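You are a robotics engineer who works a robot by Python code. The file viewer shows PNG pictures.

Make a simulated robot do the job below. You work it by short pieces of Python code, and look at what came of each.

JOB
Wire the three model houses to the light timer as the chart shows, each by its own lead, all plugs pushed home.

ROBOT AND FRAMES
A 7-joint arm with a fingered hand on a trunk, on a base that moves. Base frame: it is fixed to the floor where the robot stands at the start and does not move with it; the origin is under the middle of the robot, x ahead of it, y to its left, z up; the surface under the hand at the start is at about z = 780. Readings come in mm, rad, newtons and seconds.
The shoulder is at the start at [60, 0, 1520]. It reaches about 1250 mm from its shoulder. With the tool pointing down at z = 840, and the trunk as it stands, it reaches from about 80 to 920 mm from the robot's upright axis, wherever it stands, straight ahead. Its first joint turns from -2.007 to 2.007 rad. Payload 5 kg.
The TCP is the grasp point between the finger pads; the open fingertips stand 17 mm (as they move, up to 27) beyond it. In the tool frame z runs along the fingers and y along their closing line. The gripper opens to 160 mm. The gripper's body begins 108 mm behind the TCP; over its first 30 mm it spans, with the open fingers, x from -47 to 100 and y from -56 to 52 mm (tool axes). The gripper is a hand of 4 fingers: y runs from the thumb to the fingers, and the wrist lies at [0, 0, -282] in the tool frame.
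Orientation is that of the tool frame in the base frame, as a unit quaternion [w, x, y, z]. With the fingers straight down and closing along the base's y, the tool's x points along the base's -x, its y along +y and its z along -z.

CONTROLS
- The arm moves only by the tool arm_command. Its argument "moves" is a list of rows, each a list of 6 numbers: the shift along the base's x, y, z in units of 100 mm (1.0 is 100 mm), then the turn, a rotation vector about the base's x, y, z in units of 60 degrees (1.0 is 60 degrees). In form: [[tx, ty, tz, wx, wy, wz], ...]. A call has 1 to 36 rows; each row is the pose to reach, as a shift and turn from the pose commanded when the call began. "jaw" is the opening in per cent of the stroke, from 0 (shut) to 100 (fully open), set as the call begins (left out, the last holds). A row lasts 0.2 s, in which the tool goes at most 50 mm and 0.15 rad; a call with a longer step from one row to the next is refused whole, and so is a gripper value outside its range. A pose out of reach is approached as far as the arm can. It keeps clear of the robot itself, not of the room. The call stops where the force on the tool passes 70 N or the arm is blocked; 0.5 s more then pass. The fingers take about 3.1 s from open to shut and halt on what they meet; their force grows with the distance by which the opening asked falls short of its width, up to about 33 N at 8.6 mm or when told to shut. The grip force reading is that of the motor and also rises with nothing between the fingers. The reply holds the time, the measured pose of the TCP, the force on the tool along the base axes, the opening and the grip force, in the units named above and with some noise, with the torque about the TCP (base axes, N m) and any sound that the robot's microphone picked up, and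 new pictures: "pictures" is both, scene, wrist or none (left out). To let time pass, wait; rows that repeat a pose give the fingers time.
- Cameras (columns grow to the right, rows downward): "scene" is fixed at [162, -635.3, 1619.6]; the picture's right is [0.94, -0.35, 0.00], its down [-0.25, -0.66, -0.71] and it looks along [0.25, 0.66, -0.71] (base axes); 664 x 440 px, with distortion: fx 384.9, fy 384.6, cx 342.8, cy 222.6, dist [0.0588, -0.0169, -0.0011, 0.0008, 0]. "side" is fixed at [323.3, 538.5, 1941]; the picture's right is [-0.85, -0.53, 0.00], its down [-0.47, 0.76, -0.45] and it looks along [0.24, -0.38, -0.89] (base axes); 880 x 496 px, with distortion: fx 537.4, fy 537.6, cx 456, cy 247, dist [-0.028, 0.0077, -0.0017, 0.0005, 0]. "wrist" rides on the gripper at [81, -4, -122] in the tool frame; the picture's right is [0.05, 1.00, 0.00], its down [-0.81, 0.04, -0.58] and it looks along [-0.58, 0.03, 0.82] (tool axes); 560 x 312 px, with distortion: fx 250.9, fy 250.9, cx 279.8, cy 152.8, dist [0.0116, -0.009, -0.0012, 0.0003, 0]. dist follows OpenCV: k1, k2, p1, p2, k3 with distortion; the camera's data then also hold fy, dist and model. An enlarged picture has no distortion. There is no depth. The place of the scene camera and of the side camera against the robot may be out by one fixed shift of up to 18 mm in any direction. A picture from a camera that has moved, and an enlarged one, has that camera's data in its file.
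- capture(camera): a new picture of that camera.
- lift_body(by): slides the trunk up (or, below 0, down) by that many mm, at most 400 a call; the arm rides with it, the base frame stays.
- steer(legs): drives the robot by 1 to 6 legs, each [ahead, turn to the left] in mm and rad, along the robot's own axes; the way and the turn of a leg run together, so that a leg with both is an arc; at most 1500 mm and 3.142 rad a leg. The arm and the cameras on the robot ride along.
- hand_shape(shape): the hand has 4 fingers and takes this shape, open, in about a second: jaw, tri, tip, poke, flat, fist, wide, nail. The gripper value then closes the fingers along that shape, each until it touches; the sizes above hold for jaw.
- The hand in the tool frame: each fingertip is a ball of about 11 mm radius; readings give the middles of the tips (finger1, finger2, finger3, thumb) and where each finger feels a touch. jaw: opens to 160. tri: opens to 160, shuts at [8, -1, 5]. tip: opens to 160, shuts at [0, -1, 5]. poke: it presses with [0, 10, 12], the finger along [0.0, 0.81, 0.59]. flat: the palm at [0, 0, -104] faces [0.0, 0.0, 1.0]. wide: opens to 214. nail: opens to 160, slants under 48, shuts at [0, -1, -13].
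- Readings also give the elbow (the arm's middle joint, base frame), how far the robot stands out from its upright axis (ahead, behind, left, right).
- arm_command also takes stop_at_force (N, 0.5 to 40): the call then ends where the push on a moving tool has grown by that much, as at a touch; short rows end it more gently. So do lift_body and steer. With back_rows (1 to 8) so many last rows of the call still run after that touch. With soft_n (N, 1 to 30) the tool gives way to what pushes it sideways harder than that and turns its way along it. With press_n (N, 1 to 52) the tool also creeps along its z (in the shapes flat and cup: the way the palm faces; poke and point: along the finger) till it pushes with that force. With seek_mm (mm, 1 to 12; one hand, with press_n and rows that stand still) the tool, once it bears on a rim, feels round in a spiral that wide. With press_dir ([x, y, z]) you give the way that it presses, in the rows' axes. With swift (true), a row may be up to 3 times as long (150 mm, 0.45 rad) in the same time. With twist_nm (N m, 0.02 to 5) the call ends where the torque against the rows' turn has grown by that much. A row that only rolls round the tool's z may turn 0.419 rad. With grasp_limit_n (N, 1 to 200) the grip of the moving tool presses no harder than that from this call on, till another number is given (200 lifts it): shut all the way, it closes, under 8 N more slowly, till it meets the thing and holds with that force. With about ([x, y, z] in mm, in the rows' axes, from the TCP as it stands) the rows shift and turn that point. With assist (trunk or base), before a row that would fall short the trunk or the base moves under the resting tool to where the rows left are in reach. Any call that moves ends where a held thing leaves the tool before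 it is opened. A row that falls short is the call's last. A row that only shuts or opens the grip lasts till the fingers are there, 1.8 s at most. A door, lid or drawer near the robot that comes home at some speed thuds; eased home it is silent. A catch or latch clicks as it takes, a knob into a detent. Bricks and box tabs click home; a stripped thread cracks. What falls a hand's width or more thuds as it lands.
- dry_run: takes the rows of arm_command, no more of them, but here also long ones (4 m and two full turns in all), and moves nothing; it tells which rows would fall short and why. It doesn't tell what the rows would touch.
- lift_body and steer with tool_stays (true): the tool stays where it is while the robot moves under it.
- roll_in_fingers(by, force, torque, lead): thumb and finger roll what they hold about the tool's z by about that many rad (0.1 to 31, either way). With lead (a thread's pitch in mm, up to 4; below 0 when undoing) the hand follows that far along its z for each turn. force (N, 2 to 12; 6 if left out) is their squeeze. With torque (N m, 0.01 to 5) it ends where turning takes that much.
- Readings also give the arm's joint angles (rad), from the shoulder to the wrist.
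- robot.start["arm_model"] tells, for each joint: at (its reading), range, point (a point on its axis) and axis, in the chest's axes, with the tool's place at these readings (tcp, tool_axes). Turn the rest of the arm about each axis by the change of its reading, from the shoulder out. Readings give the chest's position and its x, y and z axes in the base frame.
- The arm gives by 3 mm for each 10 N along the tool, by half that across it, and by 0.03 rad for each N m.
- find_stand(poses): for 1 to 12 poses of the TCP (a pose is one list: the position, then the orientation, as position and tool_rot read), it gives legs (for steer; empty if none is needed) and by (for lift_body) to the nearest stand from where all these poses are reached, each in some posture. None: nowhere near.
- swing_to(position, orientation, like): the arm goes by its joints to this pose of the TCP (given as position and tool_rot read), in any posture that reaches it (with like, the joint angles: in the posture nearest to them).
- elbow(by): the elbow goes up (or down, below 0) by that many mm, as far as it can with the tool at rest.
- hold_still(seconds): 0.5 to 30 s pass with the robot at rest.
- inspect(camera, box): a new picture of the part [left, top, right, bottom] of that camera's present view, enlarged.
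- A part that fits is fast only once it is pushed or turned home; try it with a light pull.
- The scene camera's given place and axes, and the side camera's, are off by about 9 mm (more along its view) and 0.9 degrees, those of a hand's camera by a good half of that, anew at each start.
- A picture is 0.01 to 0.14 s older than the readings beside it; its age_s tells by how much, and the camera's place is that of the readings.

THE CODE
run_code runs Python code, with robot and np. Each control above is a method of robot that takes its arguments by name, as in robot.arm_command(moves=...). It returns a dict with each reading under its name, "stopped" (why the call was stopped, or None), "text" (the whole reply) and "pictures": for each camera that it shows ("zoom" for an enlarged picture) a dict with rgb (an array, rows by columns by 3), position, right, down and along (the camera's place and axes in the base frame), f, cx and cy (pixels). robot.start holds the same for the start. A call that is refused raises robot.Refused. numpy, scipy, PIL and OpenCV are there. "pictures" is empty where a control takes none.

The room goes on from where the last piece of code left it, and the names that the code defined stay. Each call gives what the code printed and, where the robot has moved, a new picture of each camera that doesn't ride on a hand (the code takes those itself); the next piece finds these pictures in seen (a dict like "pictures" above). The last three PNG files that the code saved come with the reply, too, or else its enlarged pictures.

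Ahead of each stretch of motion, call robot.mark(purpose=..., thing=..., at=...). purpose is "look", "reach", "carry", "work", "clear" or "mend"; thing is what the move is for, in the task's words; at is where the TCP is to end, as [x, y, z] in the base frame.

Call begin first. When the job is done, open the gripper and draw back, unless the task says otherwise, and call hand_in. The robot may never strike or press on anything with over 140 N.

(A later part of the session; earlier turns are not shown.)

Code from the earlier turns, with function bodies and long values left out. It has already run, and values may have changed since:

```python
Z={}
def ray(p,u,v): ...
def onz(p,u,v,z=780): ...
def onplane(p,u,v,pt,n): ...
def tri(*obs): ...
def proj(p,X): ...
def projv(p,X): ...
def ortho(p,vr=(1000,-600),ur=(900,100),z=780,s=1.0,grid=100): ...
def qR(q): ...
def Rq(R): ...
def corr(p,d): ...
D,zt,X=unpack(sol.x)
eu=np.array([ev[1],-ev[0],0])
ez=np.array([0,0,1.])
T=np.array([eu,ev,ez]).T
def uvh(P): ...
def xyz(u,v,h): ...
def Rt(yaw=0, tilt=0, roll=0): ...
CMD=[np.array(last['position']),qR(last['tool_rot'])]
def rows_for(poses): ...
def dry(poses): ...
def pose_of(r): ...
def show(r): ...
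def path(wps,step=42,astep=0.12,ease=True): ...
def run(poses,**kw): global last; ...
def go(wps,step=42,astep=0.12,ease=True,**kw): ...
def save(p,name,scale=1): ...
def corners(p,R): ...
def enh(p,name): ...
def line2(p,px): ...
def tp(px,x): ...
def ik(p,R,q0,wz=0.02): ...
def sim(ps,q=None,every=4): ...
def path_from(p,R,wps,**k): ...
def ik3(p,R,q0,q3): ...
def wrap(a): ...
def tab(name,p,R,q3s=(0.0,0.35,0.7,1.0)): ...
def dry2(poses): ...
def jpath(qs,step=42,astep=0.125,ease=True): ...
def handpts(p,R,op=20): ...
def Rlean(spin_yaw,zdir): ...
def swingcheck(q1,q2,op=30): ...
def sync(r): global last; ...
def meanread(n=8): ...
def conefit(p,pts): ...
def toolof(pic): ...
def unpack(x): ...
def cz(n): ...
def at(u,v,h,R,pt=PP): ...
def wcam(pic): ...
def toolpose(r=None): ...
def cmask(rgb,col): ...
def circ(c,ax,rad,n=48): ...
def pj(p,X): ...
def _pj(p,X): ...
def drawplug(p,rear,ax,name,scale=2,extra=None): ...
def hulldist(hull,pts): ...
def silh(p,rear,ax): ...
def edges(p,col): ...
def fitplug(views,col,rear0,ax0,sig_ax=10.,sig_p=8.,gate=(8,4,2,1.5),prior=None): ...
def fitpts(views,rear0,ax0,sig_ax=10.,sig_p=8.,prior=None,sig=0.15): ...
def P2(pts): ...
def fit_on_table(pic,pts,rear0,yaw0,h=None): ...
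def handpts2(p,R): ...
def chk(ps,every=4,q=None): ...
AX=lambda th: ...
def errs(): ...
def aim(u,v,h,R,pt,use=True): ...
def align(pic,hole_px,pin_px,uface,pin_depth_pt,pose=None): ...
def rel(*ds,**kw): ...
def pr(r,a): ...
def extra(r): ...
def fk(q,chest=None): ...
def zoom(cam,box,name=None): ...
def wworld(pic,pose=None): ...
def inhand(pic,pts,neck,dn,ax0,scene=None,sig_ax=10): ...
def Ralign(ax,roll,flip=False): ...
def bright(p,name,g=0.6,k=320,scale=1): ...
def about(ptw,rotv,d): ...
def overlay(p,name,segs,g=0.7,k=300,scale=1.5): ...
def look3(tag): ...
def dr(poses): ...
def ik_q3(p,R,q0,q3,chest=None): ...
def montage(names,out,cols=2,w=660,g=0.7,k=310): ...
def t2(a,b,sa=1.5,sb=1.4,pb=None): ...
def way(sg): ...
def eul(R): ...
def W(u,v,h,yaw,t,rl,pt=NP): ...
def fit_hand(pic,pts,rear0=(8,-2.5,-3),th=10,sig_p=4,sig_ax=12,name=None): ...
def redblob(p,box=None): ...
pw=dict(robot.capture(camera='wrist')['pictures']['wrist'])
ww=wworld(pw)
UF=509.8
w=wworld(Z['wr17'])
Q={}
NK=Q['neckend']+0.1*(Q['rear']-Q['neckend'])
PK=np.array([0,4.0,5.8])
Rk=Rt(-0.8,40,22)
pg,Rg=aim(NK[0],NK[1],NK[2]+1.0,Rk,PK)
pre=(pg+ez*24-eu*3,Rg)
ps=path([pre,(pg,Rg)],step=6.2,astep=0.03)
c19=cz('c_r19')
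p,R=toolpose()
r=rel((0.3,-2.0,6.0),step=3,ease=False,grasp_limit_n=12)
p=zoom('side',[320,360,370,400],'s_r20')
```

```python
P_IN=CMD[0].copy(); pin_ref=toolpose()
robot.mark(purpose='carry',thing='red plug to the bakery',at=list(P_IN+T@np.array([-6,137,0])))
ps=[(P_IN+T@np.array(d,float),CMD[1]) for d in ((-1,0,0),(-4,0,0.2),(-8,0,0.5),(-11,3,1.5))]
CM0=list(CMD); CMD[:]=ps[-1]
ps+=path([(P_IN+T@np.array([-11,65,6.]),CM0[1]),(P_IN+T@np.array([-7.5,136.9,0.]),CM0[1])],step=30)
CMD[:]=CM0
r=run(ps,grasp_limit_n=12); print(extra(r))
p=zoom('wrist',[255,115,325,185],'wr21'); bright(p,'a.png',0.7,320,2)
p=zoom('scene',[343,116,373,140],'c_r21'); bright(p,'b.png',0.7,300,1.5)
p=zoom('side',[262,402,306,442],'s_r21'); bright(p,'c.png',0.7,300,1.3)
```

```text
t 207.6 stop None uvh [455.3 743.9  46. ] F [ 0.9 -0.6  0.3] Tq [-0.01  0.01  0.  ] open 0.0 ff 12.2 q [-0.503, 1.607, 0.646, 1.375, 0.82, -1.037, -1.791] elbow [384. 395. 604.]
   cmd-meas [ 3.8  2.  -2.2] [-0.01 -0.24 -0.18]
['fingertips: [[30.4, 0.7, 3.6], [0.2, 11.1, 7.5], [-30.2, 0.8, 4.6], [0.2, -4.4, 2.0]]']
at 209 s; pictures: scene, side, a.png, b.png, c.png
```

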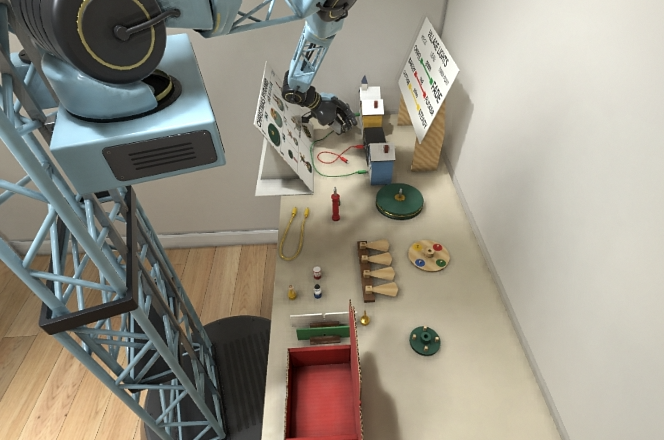

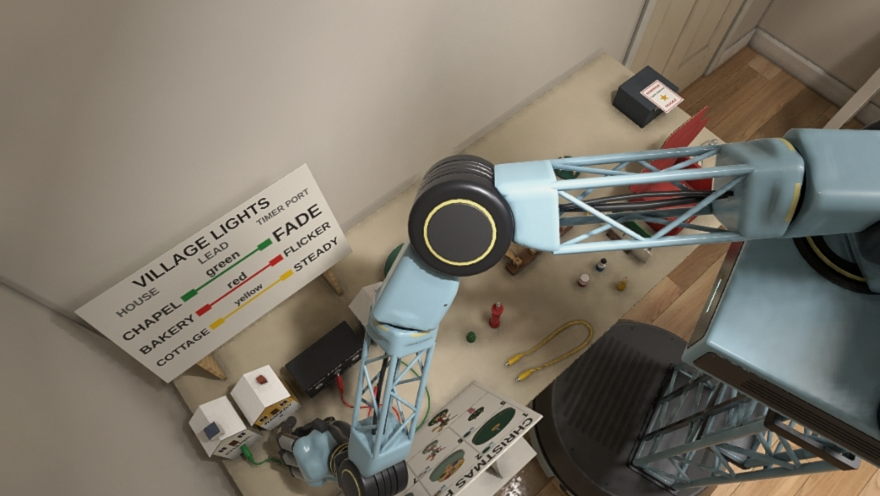

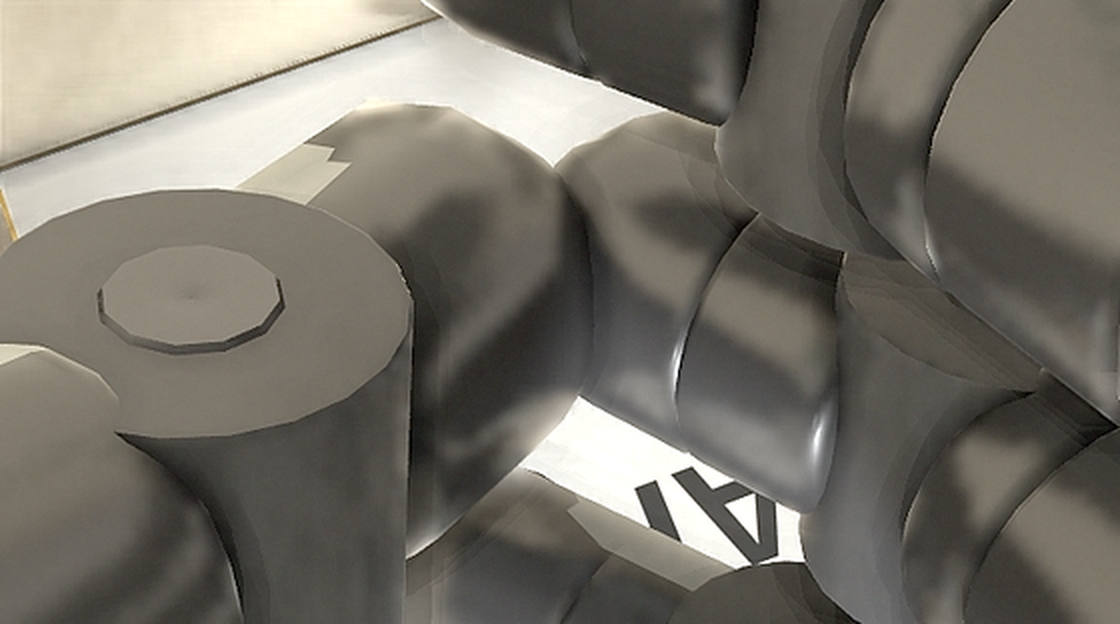

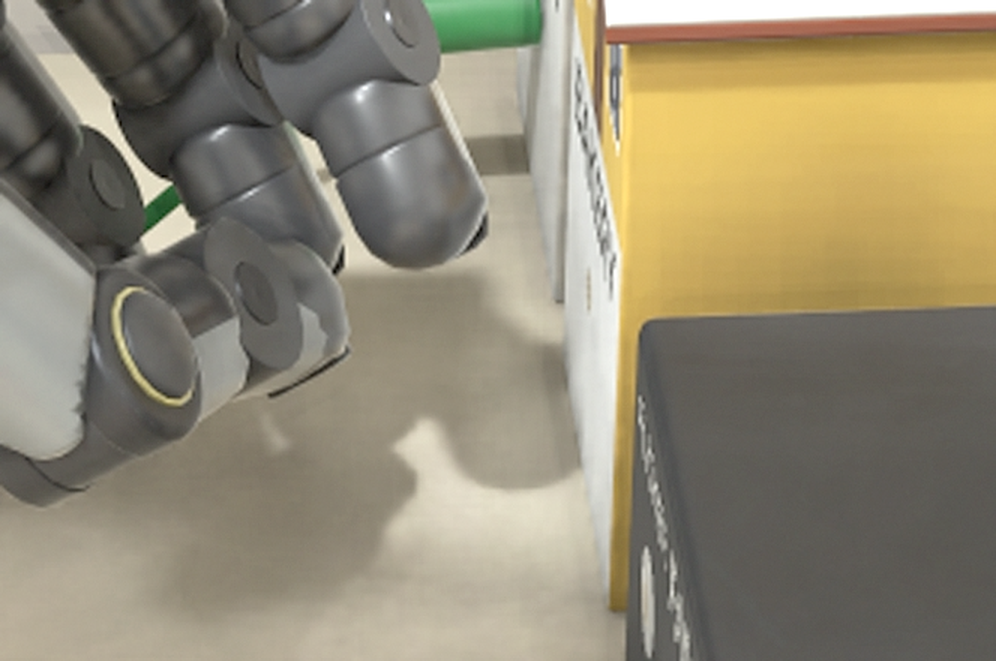

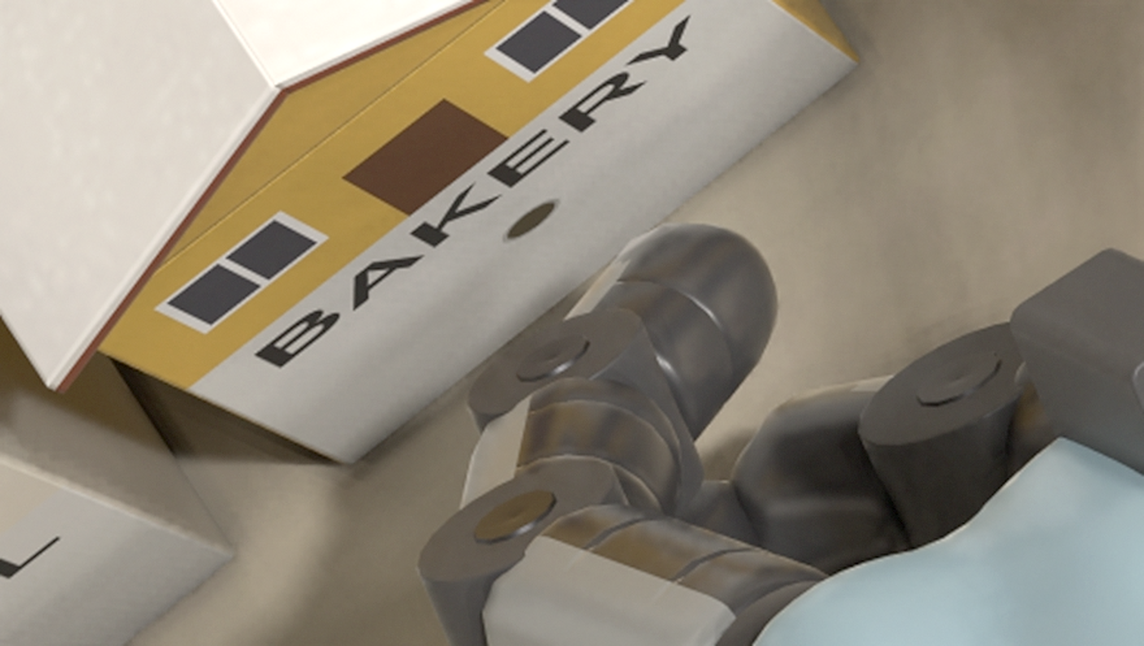

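```python
p=zoom('scene',[340,130,380,162],'c_r22'); bright(p,'a.png',0.7,300,1.5)
p=zoom('side',[320,360,370,400],'s_r22'); bright(p,'b.png',0.7,300,1.3)
montage(['wj1','wj2','wj3','wj4','wj5','wj6'],'c.png')
```

```text
at 211 s; pictures: a.png, b.png, c.png
```

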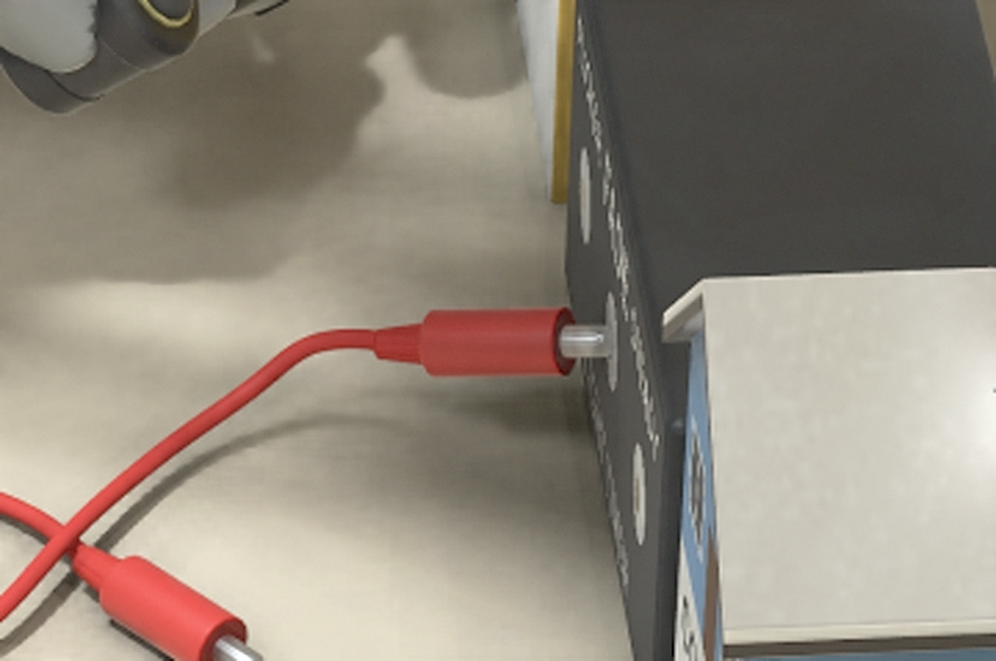

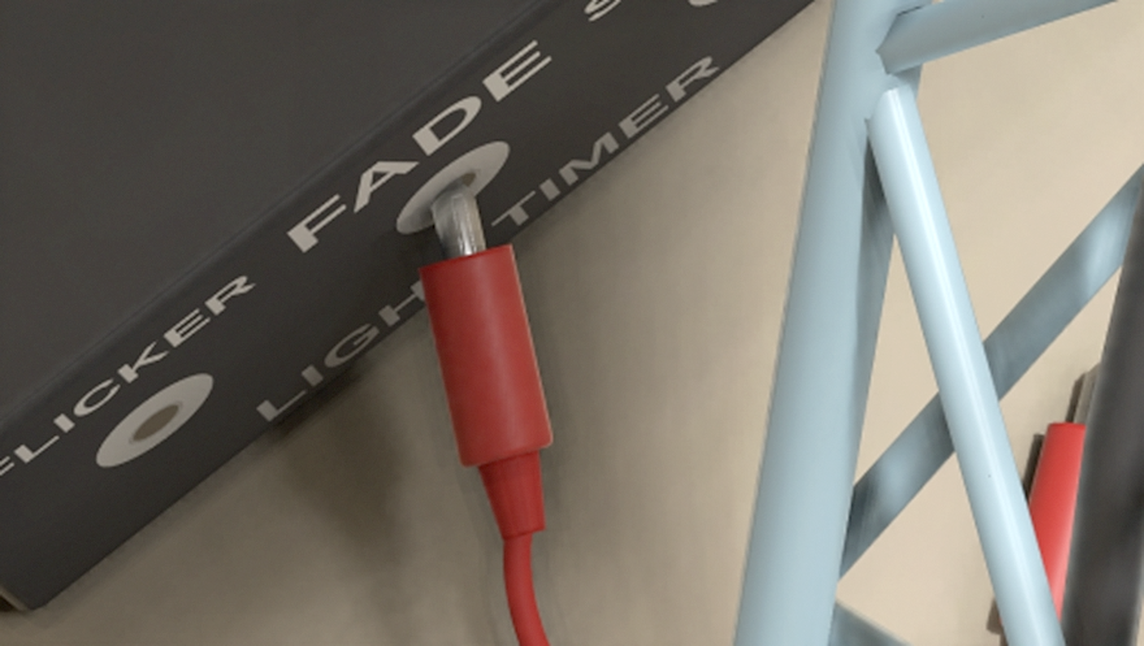

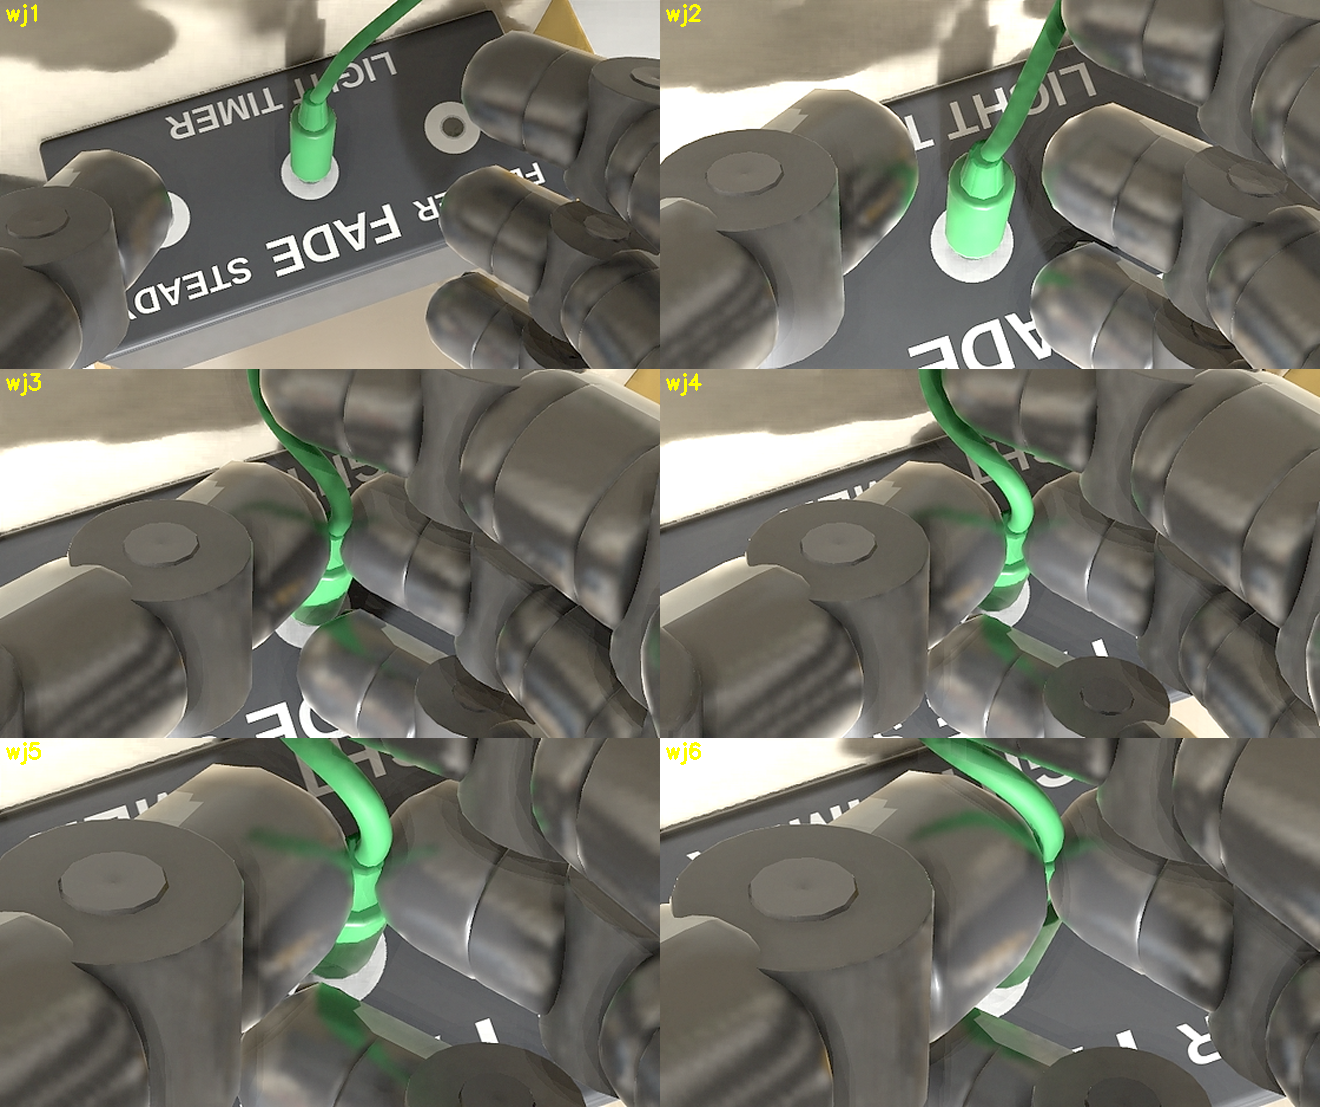

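```python
c_=cz('c_r22'); s_=cz('s_r22'); X={}
for k,(a,b) in {'hole':((613,342),(453,188)),'front':((565,341),(467,256)),'rear':((424,342),(507,455)),'neckend':((375,343),(523,532))}.items():
    P,res=tri((c_,a[0]/1.5,a[1]/1.5),(s_,b[0]/1.3,b[1]/1.3)); X[k]=uvh(P); print(k,X[k].round(1),np.round(res,1))
d=X['front']-X['neckend']; print('yaw',np.degrees(np.arctan2(d[1],d[0])),'pitch',np.degrees(np.arctan2(d[2],np.hypot(d[0],d[1]))))
HFA=np.array([509.8,613.4,37.6])
for k in X: print(k,(X[k]-X['hole']+HFA).round(1))
p=zoom('scene',[340,130,380,162],'c_r23'); bright(p,'a.png',0.7,300,1.5)
p=zoom('side',[320,360,370,400],'s_r23'); bright(p,'b.png',0.7,300,1.3)
```

```text
hole [511.6 616.   32. ] [0.7 0.7]
front [503.6 619.7  30.1] [0.8 0.8]
rear [480.4 630.8  23.8] [1.4 1.4]
neckend [471.9 635.1  21. ] [1.2 1.2]
yaw -25.833986005546063 pitch 14.362608247662244
hole [509.8 613.4  37.6]
front [501.8 617.2  35.7]
rear [478.6 628.3  29.4]
neckend [470.1 632.6  26.7]
at 211 s; pictures: a.png, b.png
```

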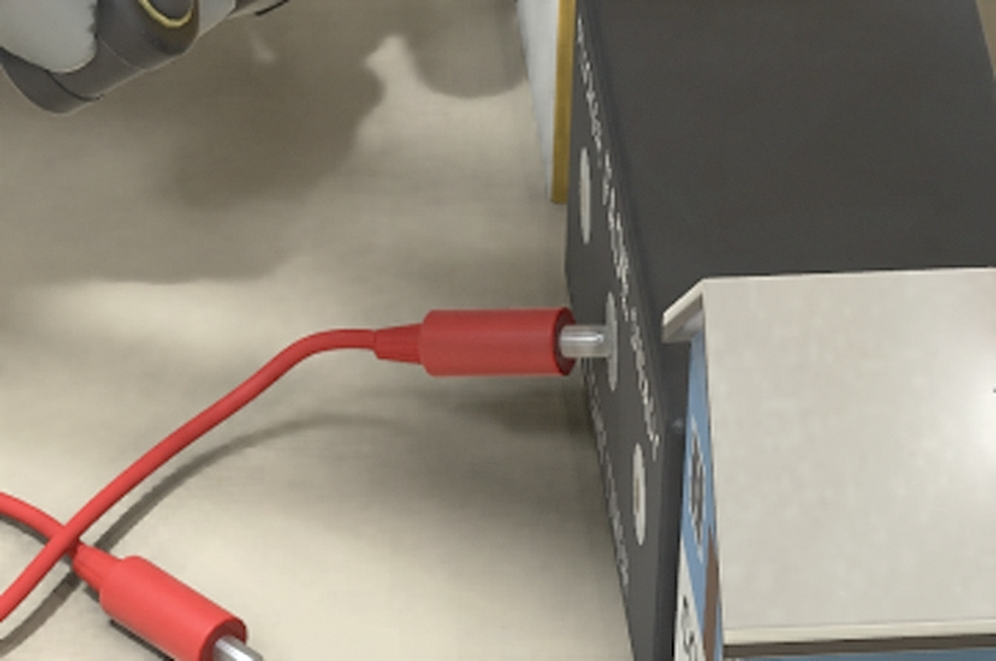

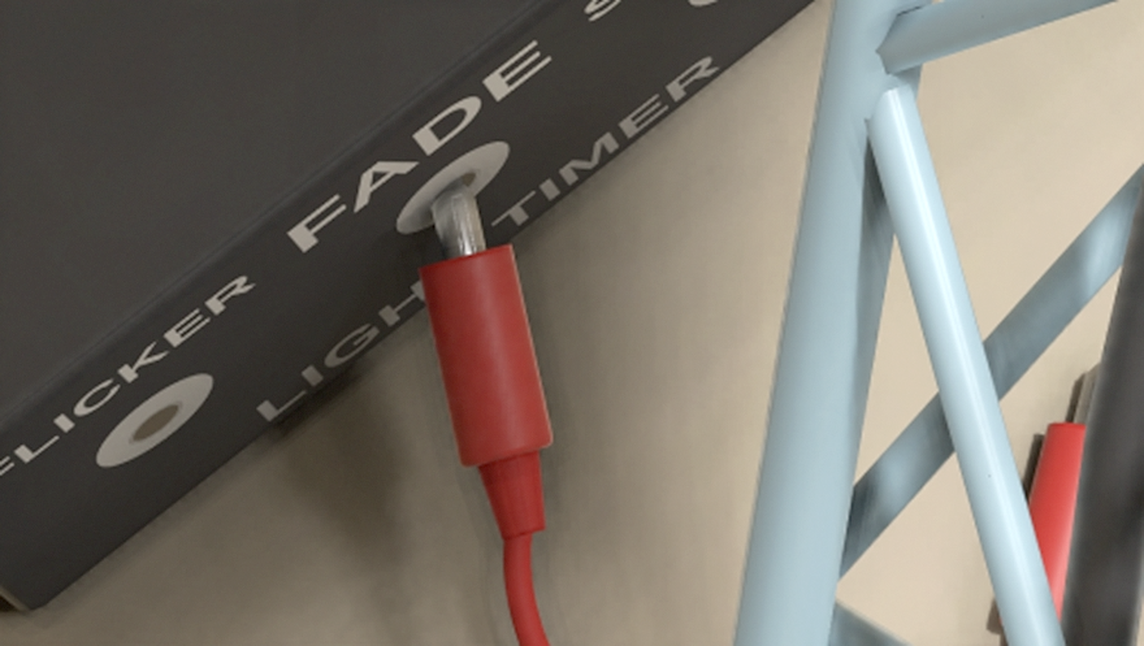

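```python
p=zoom('side',[325,375,395,430],'s_r24'); bright(p,'a.png',0.7,300,1.3)
s4=cz('s_r24')
for a in ((340,338),(305,347),(270,378),(225,412),(170,452),(120,492)):
    o,d=ray(c_,a[0]/1.5,a[1]/1.5)
    print(a,[(h,(pj(s4,onz(c_,a[0]/1.5,a[1]/1.5,zt+h))*1.3).round(0).tolist(),(uvh(onz(c_,a[0]/1.5,a[1]/1.5,zt+h))-X['hole']+HFA).round(0).tolist()) for h in (5,20)])
```

```text
(340, 338) [(5, [289.0, 347.0], [465.0, 657.0, 11.0]), (20, [379.0, 260.0], [463.0, 636.0, 26.0])]
(305, 347) [(5, [321.0, 367.0], [458.0, 655.0, 11.0]), (20, [410.0, 280.0], [456.0, 633.0, 26.0])]
(270, 378) [(5, [385.0, 364.0], [451.0, 646.0, 11.0]), (20, [474.0, 277.0], [449.0, 624.0, 26.0])]
(225, 412) [(5, [459.0, 366.0], [442.0, 636.0, 11.0]), (20, [547.0, 279.0], [441.0, 615.0, 26.0])]
(170, 452) [(5, [546.0, 370.0], [432.0, 624.0, 11.0]), (20, [633.0, 283.0], [430.0, 603.0, 26.0])]
(120, 492) [(5, [629.0, 370.0], [422.0, 613.0, 11.0]), (20, [715.0, 283.0], [420.0, 592.0, 26.0])]
at 211 s; pictures: a.png
```

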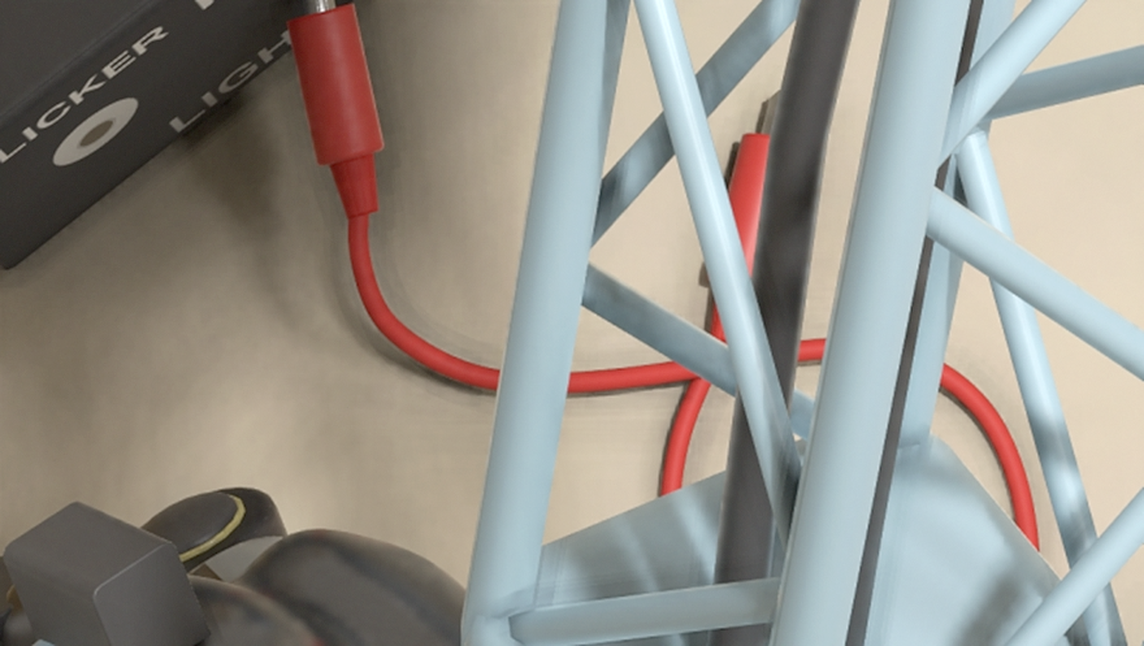

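```python
NK=np.array([471.8,631.7,27.2])
PK=np.array([0,1.0,5.6]); Rk=Rt(-6,42,18)
pg,Rg=aim(NK[0]-0.5,NK[1],NK[2],Rk,PK)
robot.mark(purpose='mend',thing='red plug, by its neck',at=list(pg))
Rm=Rt(-3,40,20)
ps=path([(CMD[0]+T@np.array([2,-25,30.]),Rm),(pg+T@np.array([-4,12,54.]),Rg),(pg+T@np.array([-2,0,34.]),Rg),(pg+T@np.array([-0.5,0,13.]),Rg)],step=22,astep=0.06)
chk(ps,every=3)
r=run(ps,jaw=20,grasp_limit_n=200); print(extra(r))
p=zoom('wrist',[235,85,345,185],'wr25'); bright(p,'a.png',0.7,320,2)
p=zoom('scene',[340,130,380,162],'c_r25'); bright(p,'b.png',0.7,300,1.5)
```

```text
0 [460. 741.  53.] [-0.5   1.6   0.65  1.39  0.83 -1.05 -1.79] 0.0 u 221.0 488.0 elb [386. 394. 612.]
3 [463. 686.  80.] [-0.45  1.53  0.64  1.54  0.87 -1.13 -1.76] 0.0 u 219.0 497.0 elb [406. 379. 646.]
6 [469. 632.  65.] [-0.41  1.53  0.61  1.62  0.84 -1.18 -1.68] 0.0 u 219.0 505.0 elb [420. 366. 642.]
8 [471. 632.  41.] [-0.42  1.57  0.59  1.57  0.82 -1.17 -1.67] 0.0 u 220.0 506.0 elb [416. 368. 622.]
t 213.0 stop None uvh [469.6 630.1  41.1] F [-1.3  0.8  0.1] Tq [ 0.04 -0.04  0.03] open 31.0 ff 0.1 q [-0.415, 1.578, 0.597, 1.576, 0.813, -1.169, -1.681] elbow [418. 362. 620.]
   cmd-meas [1.1 1.5 0.4] [-0.06 -0.16 -0.36]
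['fingertips: [[30.1, 26.8, 6.3], [0.3, 25.5, 6.2], [-29.9, 26.9, 5.8], [0.2, -29.0, 4.2]]', 'touch: [-, -, [-37.1, 24.6, 18.8], -]']
at 213 s; pictures: scene, side, a.png, b.png
```

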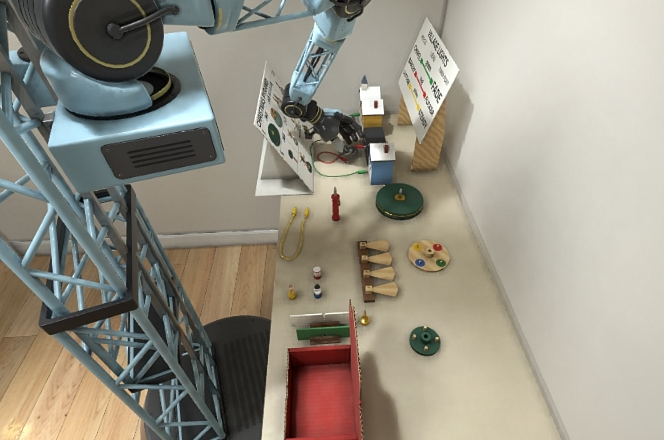

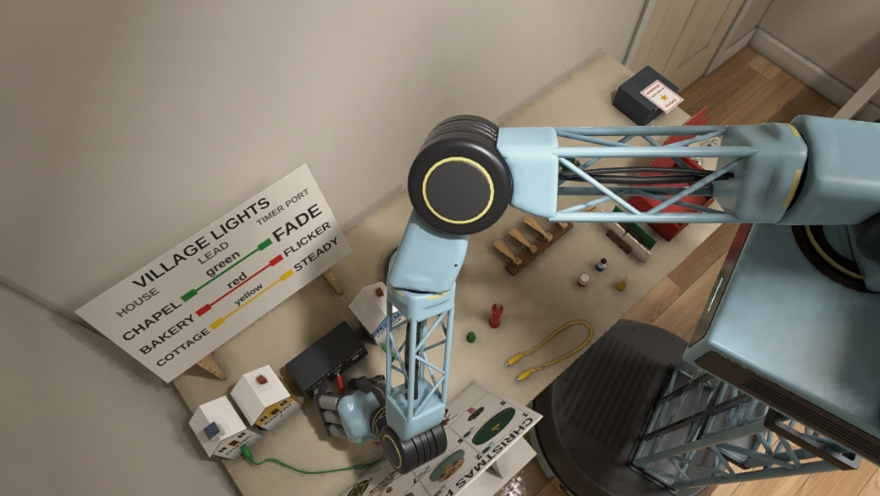

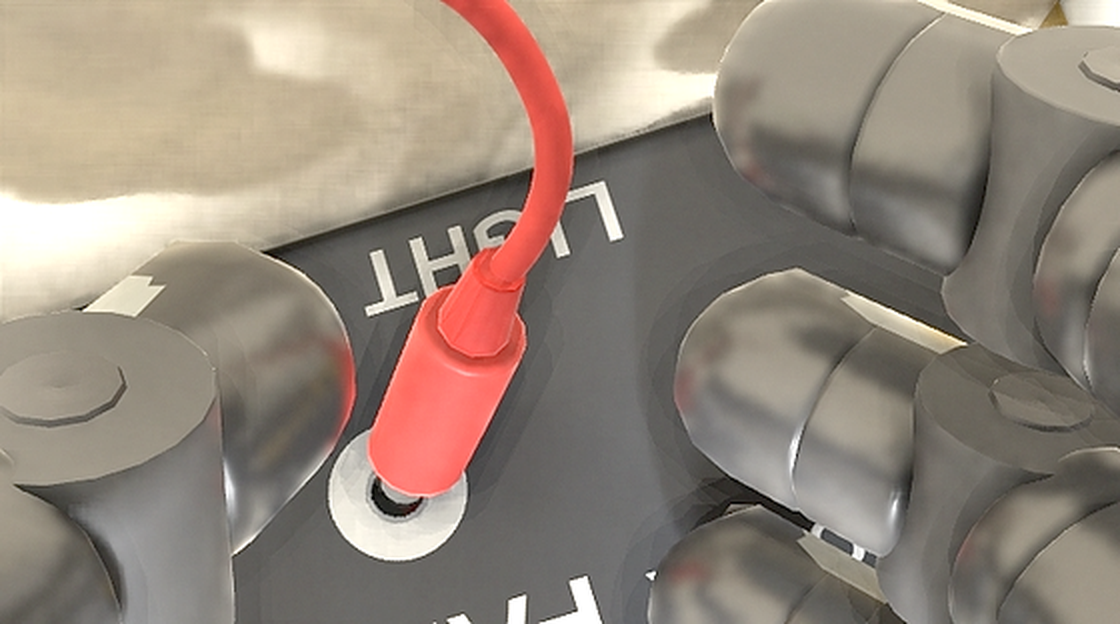

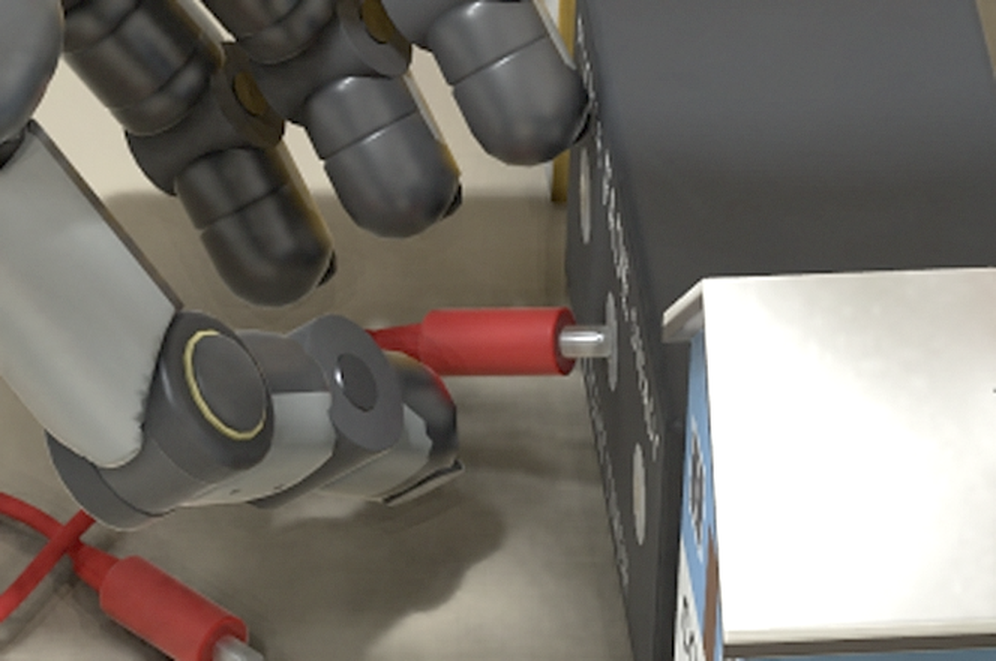

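```python
w=wworld(Z['wr25']); p,R=Z['wr25']['pose']
print('finger3 nail u',uvh(p+R@np.array([-37.1,24.6,18.8])).round(1))
uf=uvh(p+R@np.array([-37.1,24.6,18.8]))[0]-0.4
Q={}
for n,px,du in (('hole',(398,493),0),('neckend',(500,268),-39.7),('rear',(475,331),-31.2)):
    Q[n]=uvh(onplane(w,*P2(px),xyz(uf+du,0,0),eu)); print(n,Q[n].round(1))
NK=Q['neckend']+0.15*(Q['rear']-Q['neckend'])
d=NK-uvh(p+R@PK); print(d.round(1))
```

```text
finger3 nail u [511.4 645.9  59.2]
hole [511.  613.5  37.6]
neckend [471.3 632.3  26.3]
rear [479.8 628.1  29.4]
[ -0.8  -0.3 -10.9]
at 213 s; pictures: none, as the robot has not moved
```

```python
r=rel((-1.4,-0.3,-11.6),step=6,ease=False); print(extra(r))
p=zoom('wrist',[255,115,325,185],'wr26'); bright(p,'a.png',0.7,320,2)
p=zoom('scene',[340,130,380,162],'c_r26'); bright(p,'b.png',0.7,300,1.5)
w=wworld(Z['wr26']); p,R=Z['wr26']['pose']
print('pinch px',pj(w,p+R@PK)*2,'neck px',pj(w,xyz(*NK))*2)
```

```text
t 213.8 stop None uvh [469.2 630.1  30.6] F [-0.1  0.2  0.4] Tq [-0.01  0.02 -0.03] open 31.0 ff 0.0 q [-0.422, 1.595, 0.592, 1.557, 0.81, -1.164, -1.677] elbow [415. 363. 613.]
   cmd-meas [ 0.2  1.1 -0.7] [-0.1  -0.4  -0.13]
['fingertips: [[30.1, 26.8, 6.3], [0.3, 25.5, 6.2], [-29.9, 26.9, 5.8], [0.2, -29.0, 4.2]]']
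pinch px [517.92 277.02] neck px [510.42 272.24]
at 214 s; pictures: scene, side, a.png, b.png
```

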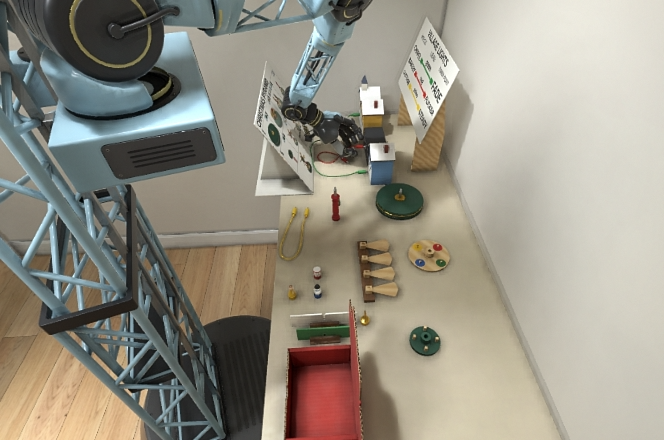

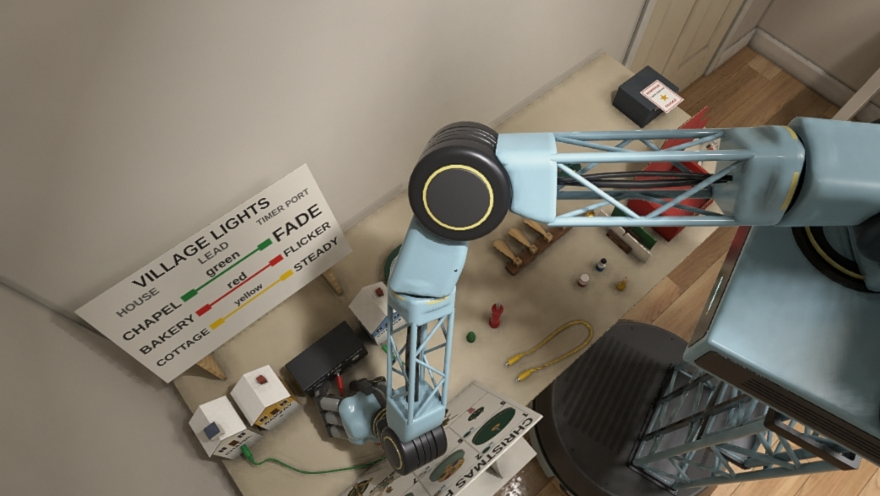

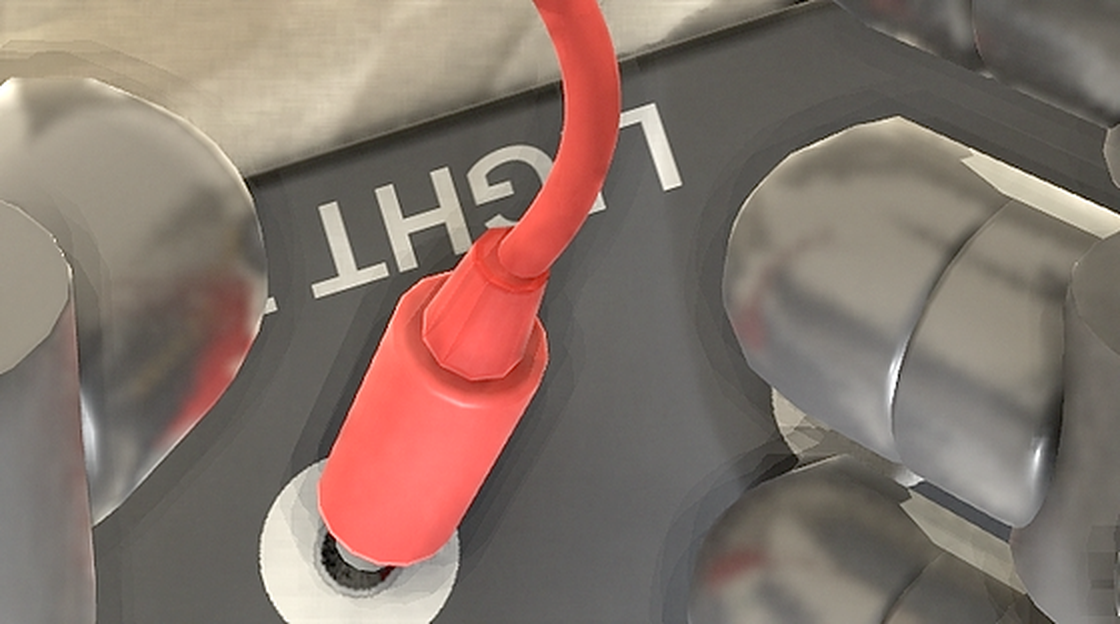

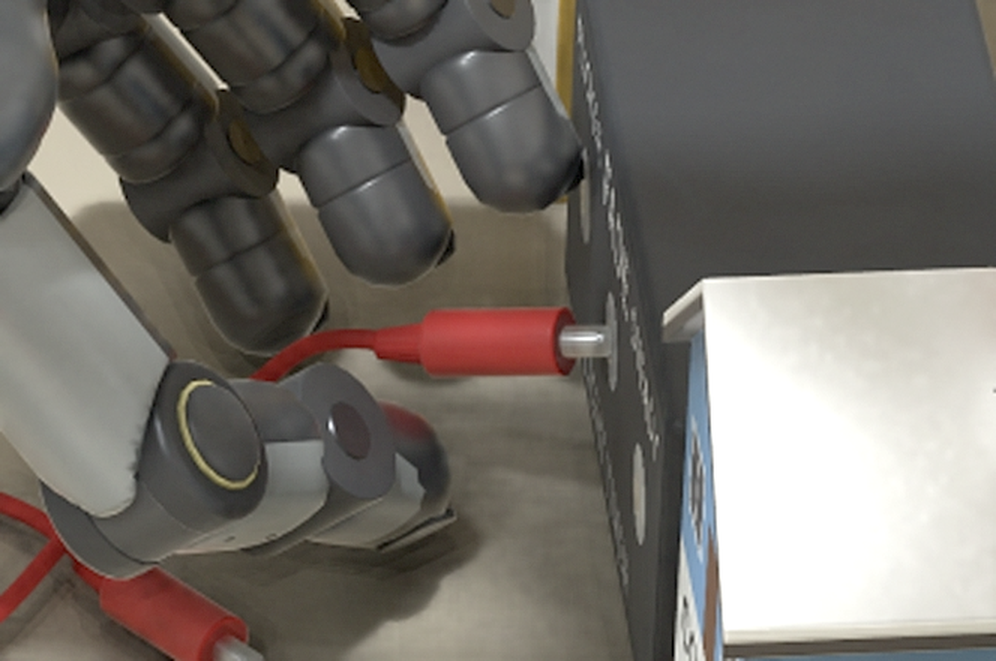

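```python
r=run([(CMD[0]-ez*1.4,CMD[1])]); 
r=run([tuple(CMD)],jaw=0,grasp_limit_n=8); print(extra(r))
p=zoom('wrist',[255,115,325,185],'wr27'); bright(p,'a.png',0.7,320,2)
p=zoom('scene',[340,130,380,162],'c_r27'); bright(p,'b.png',0.7,300,1.5)
p=zoom('side',[320,360,370,400],'s_r27'); bright(p,'c.png',0.7,300,1.3)
```

```text
t 214.1 stop None uvh [467.8 630.1  30.3] F [-0.  -0.2  4. ] Tq [0.11 0.03 0.04] open 31.3 ff 0.0 q [-0.422, 1.597, 0.592, 1.557, 0.806, -1.164, -1.674] elbow [416. 369. 613.]
   cmd-meas [ 1.5  1.1 -1.8] [-0.13 -0.27 -0.27]
t 214.8 stop None uvh [469.4 630.8  30.9] F [0.3 1.3 5.8] Tq [ 0.25  0.08 -0.03] open 17.7 ff 0.0 q [-0.421, 1.595, 0.592, 1.559, 0.803, -1.162, -1.667] elbow [416. 369. 613.]
   cmd-meas [-0.   0.4 -2.4] [-0.61 -0.27 -0.35]
['mean force: [0.36, 0.26, 5.21]', 'fingertips: [[30.5, 24.6, 7.1], [0.7, 19.5, 5.9], [-29.6, 20.2, 5.9], [-0.5, -20.4, 4.2]]', 'touch: [[36.8, 24.1, 19.7], -, -, -]']
at 215 s; pictures: scene, side, a.png, b.png, c.png
```

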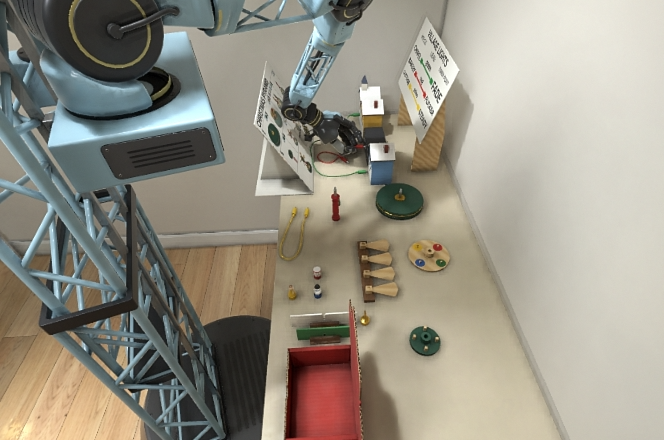

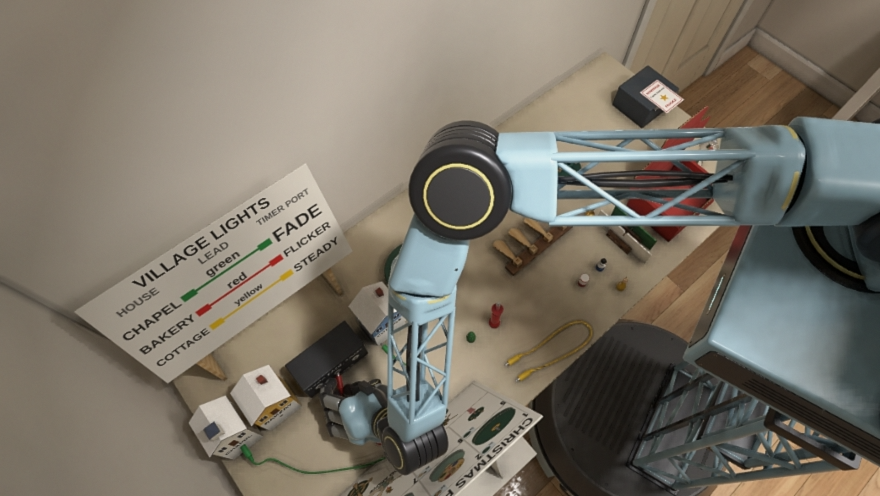

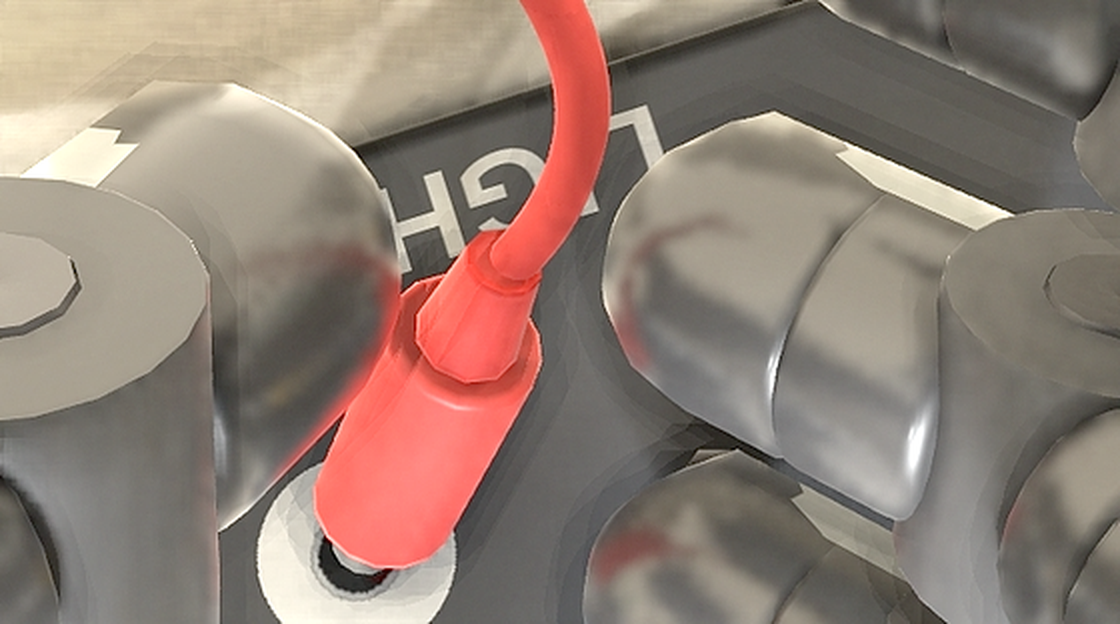

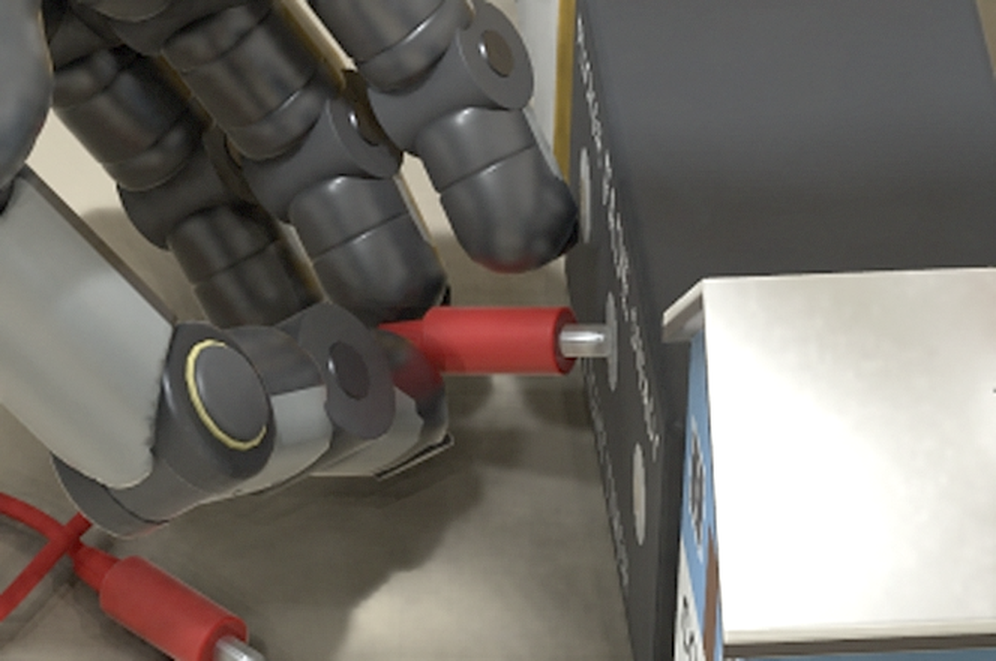

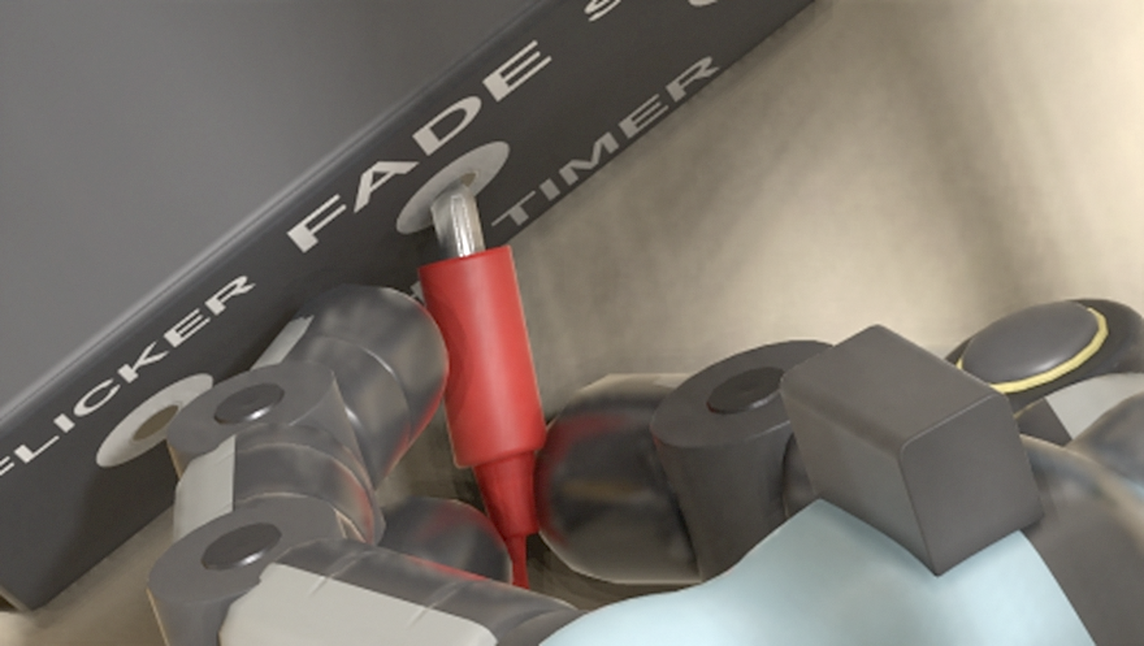

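```python
rr_=robot.capture(camera='wrist'); print(rr_['text'])
p=zoom('wrist',[255,115,325,185],'wr28'); bright(p,'a.png',0.7,320,2)
p=zoom('scene',[340,130,380,162],'c_r28'); bright(p,'b.png',0.7,300,1.5)
p=zoom('side',[320,360,370,400],'s_r28'); bright(p,'c.png',0.7,300,1.3)
```

```text
taken
at 215 s; pictures: a.png, b.png, c.png
```

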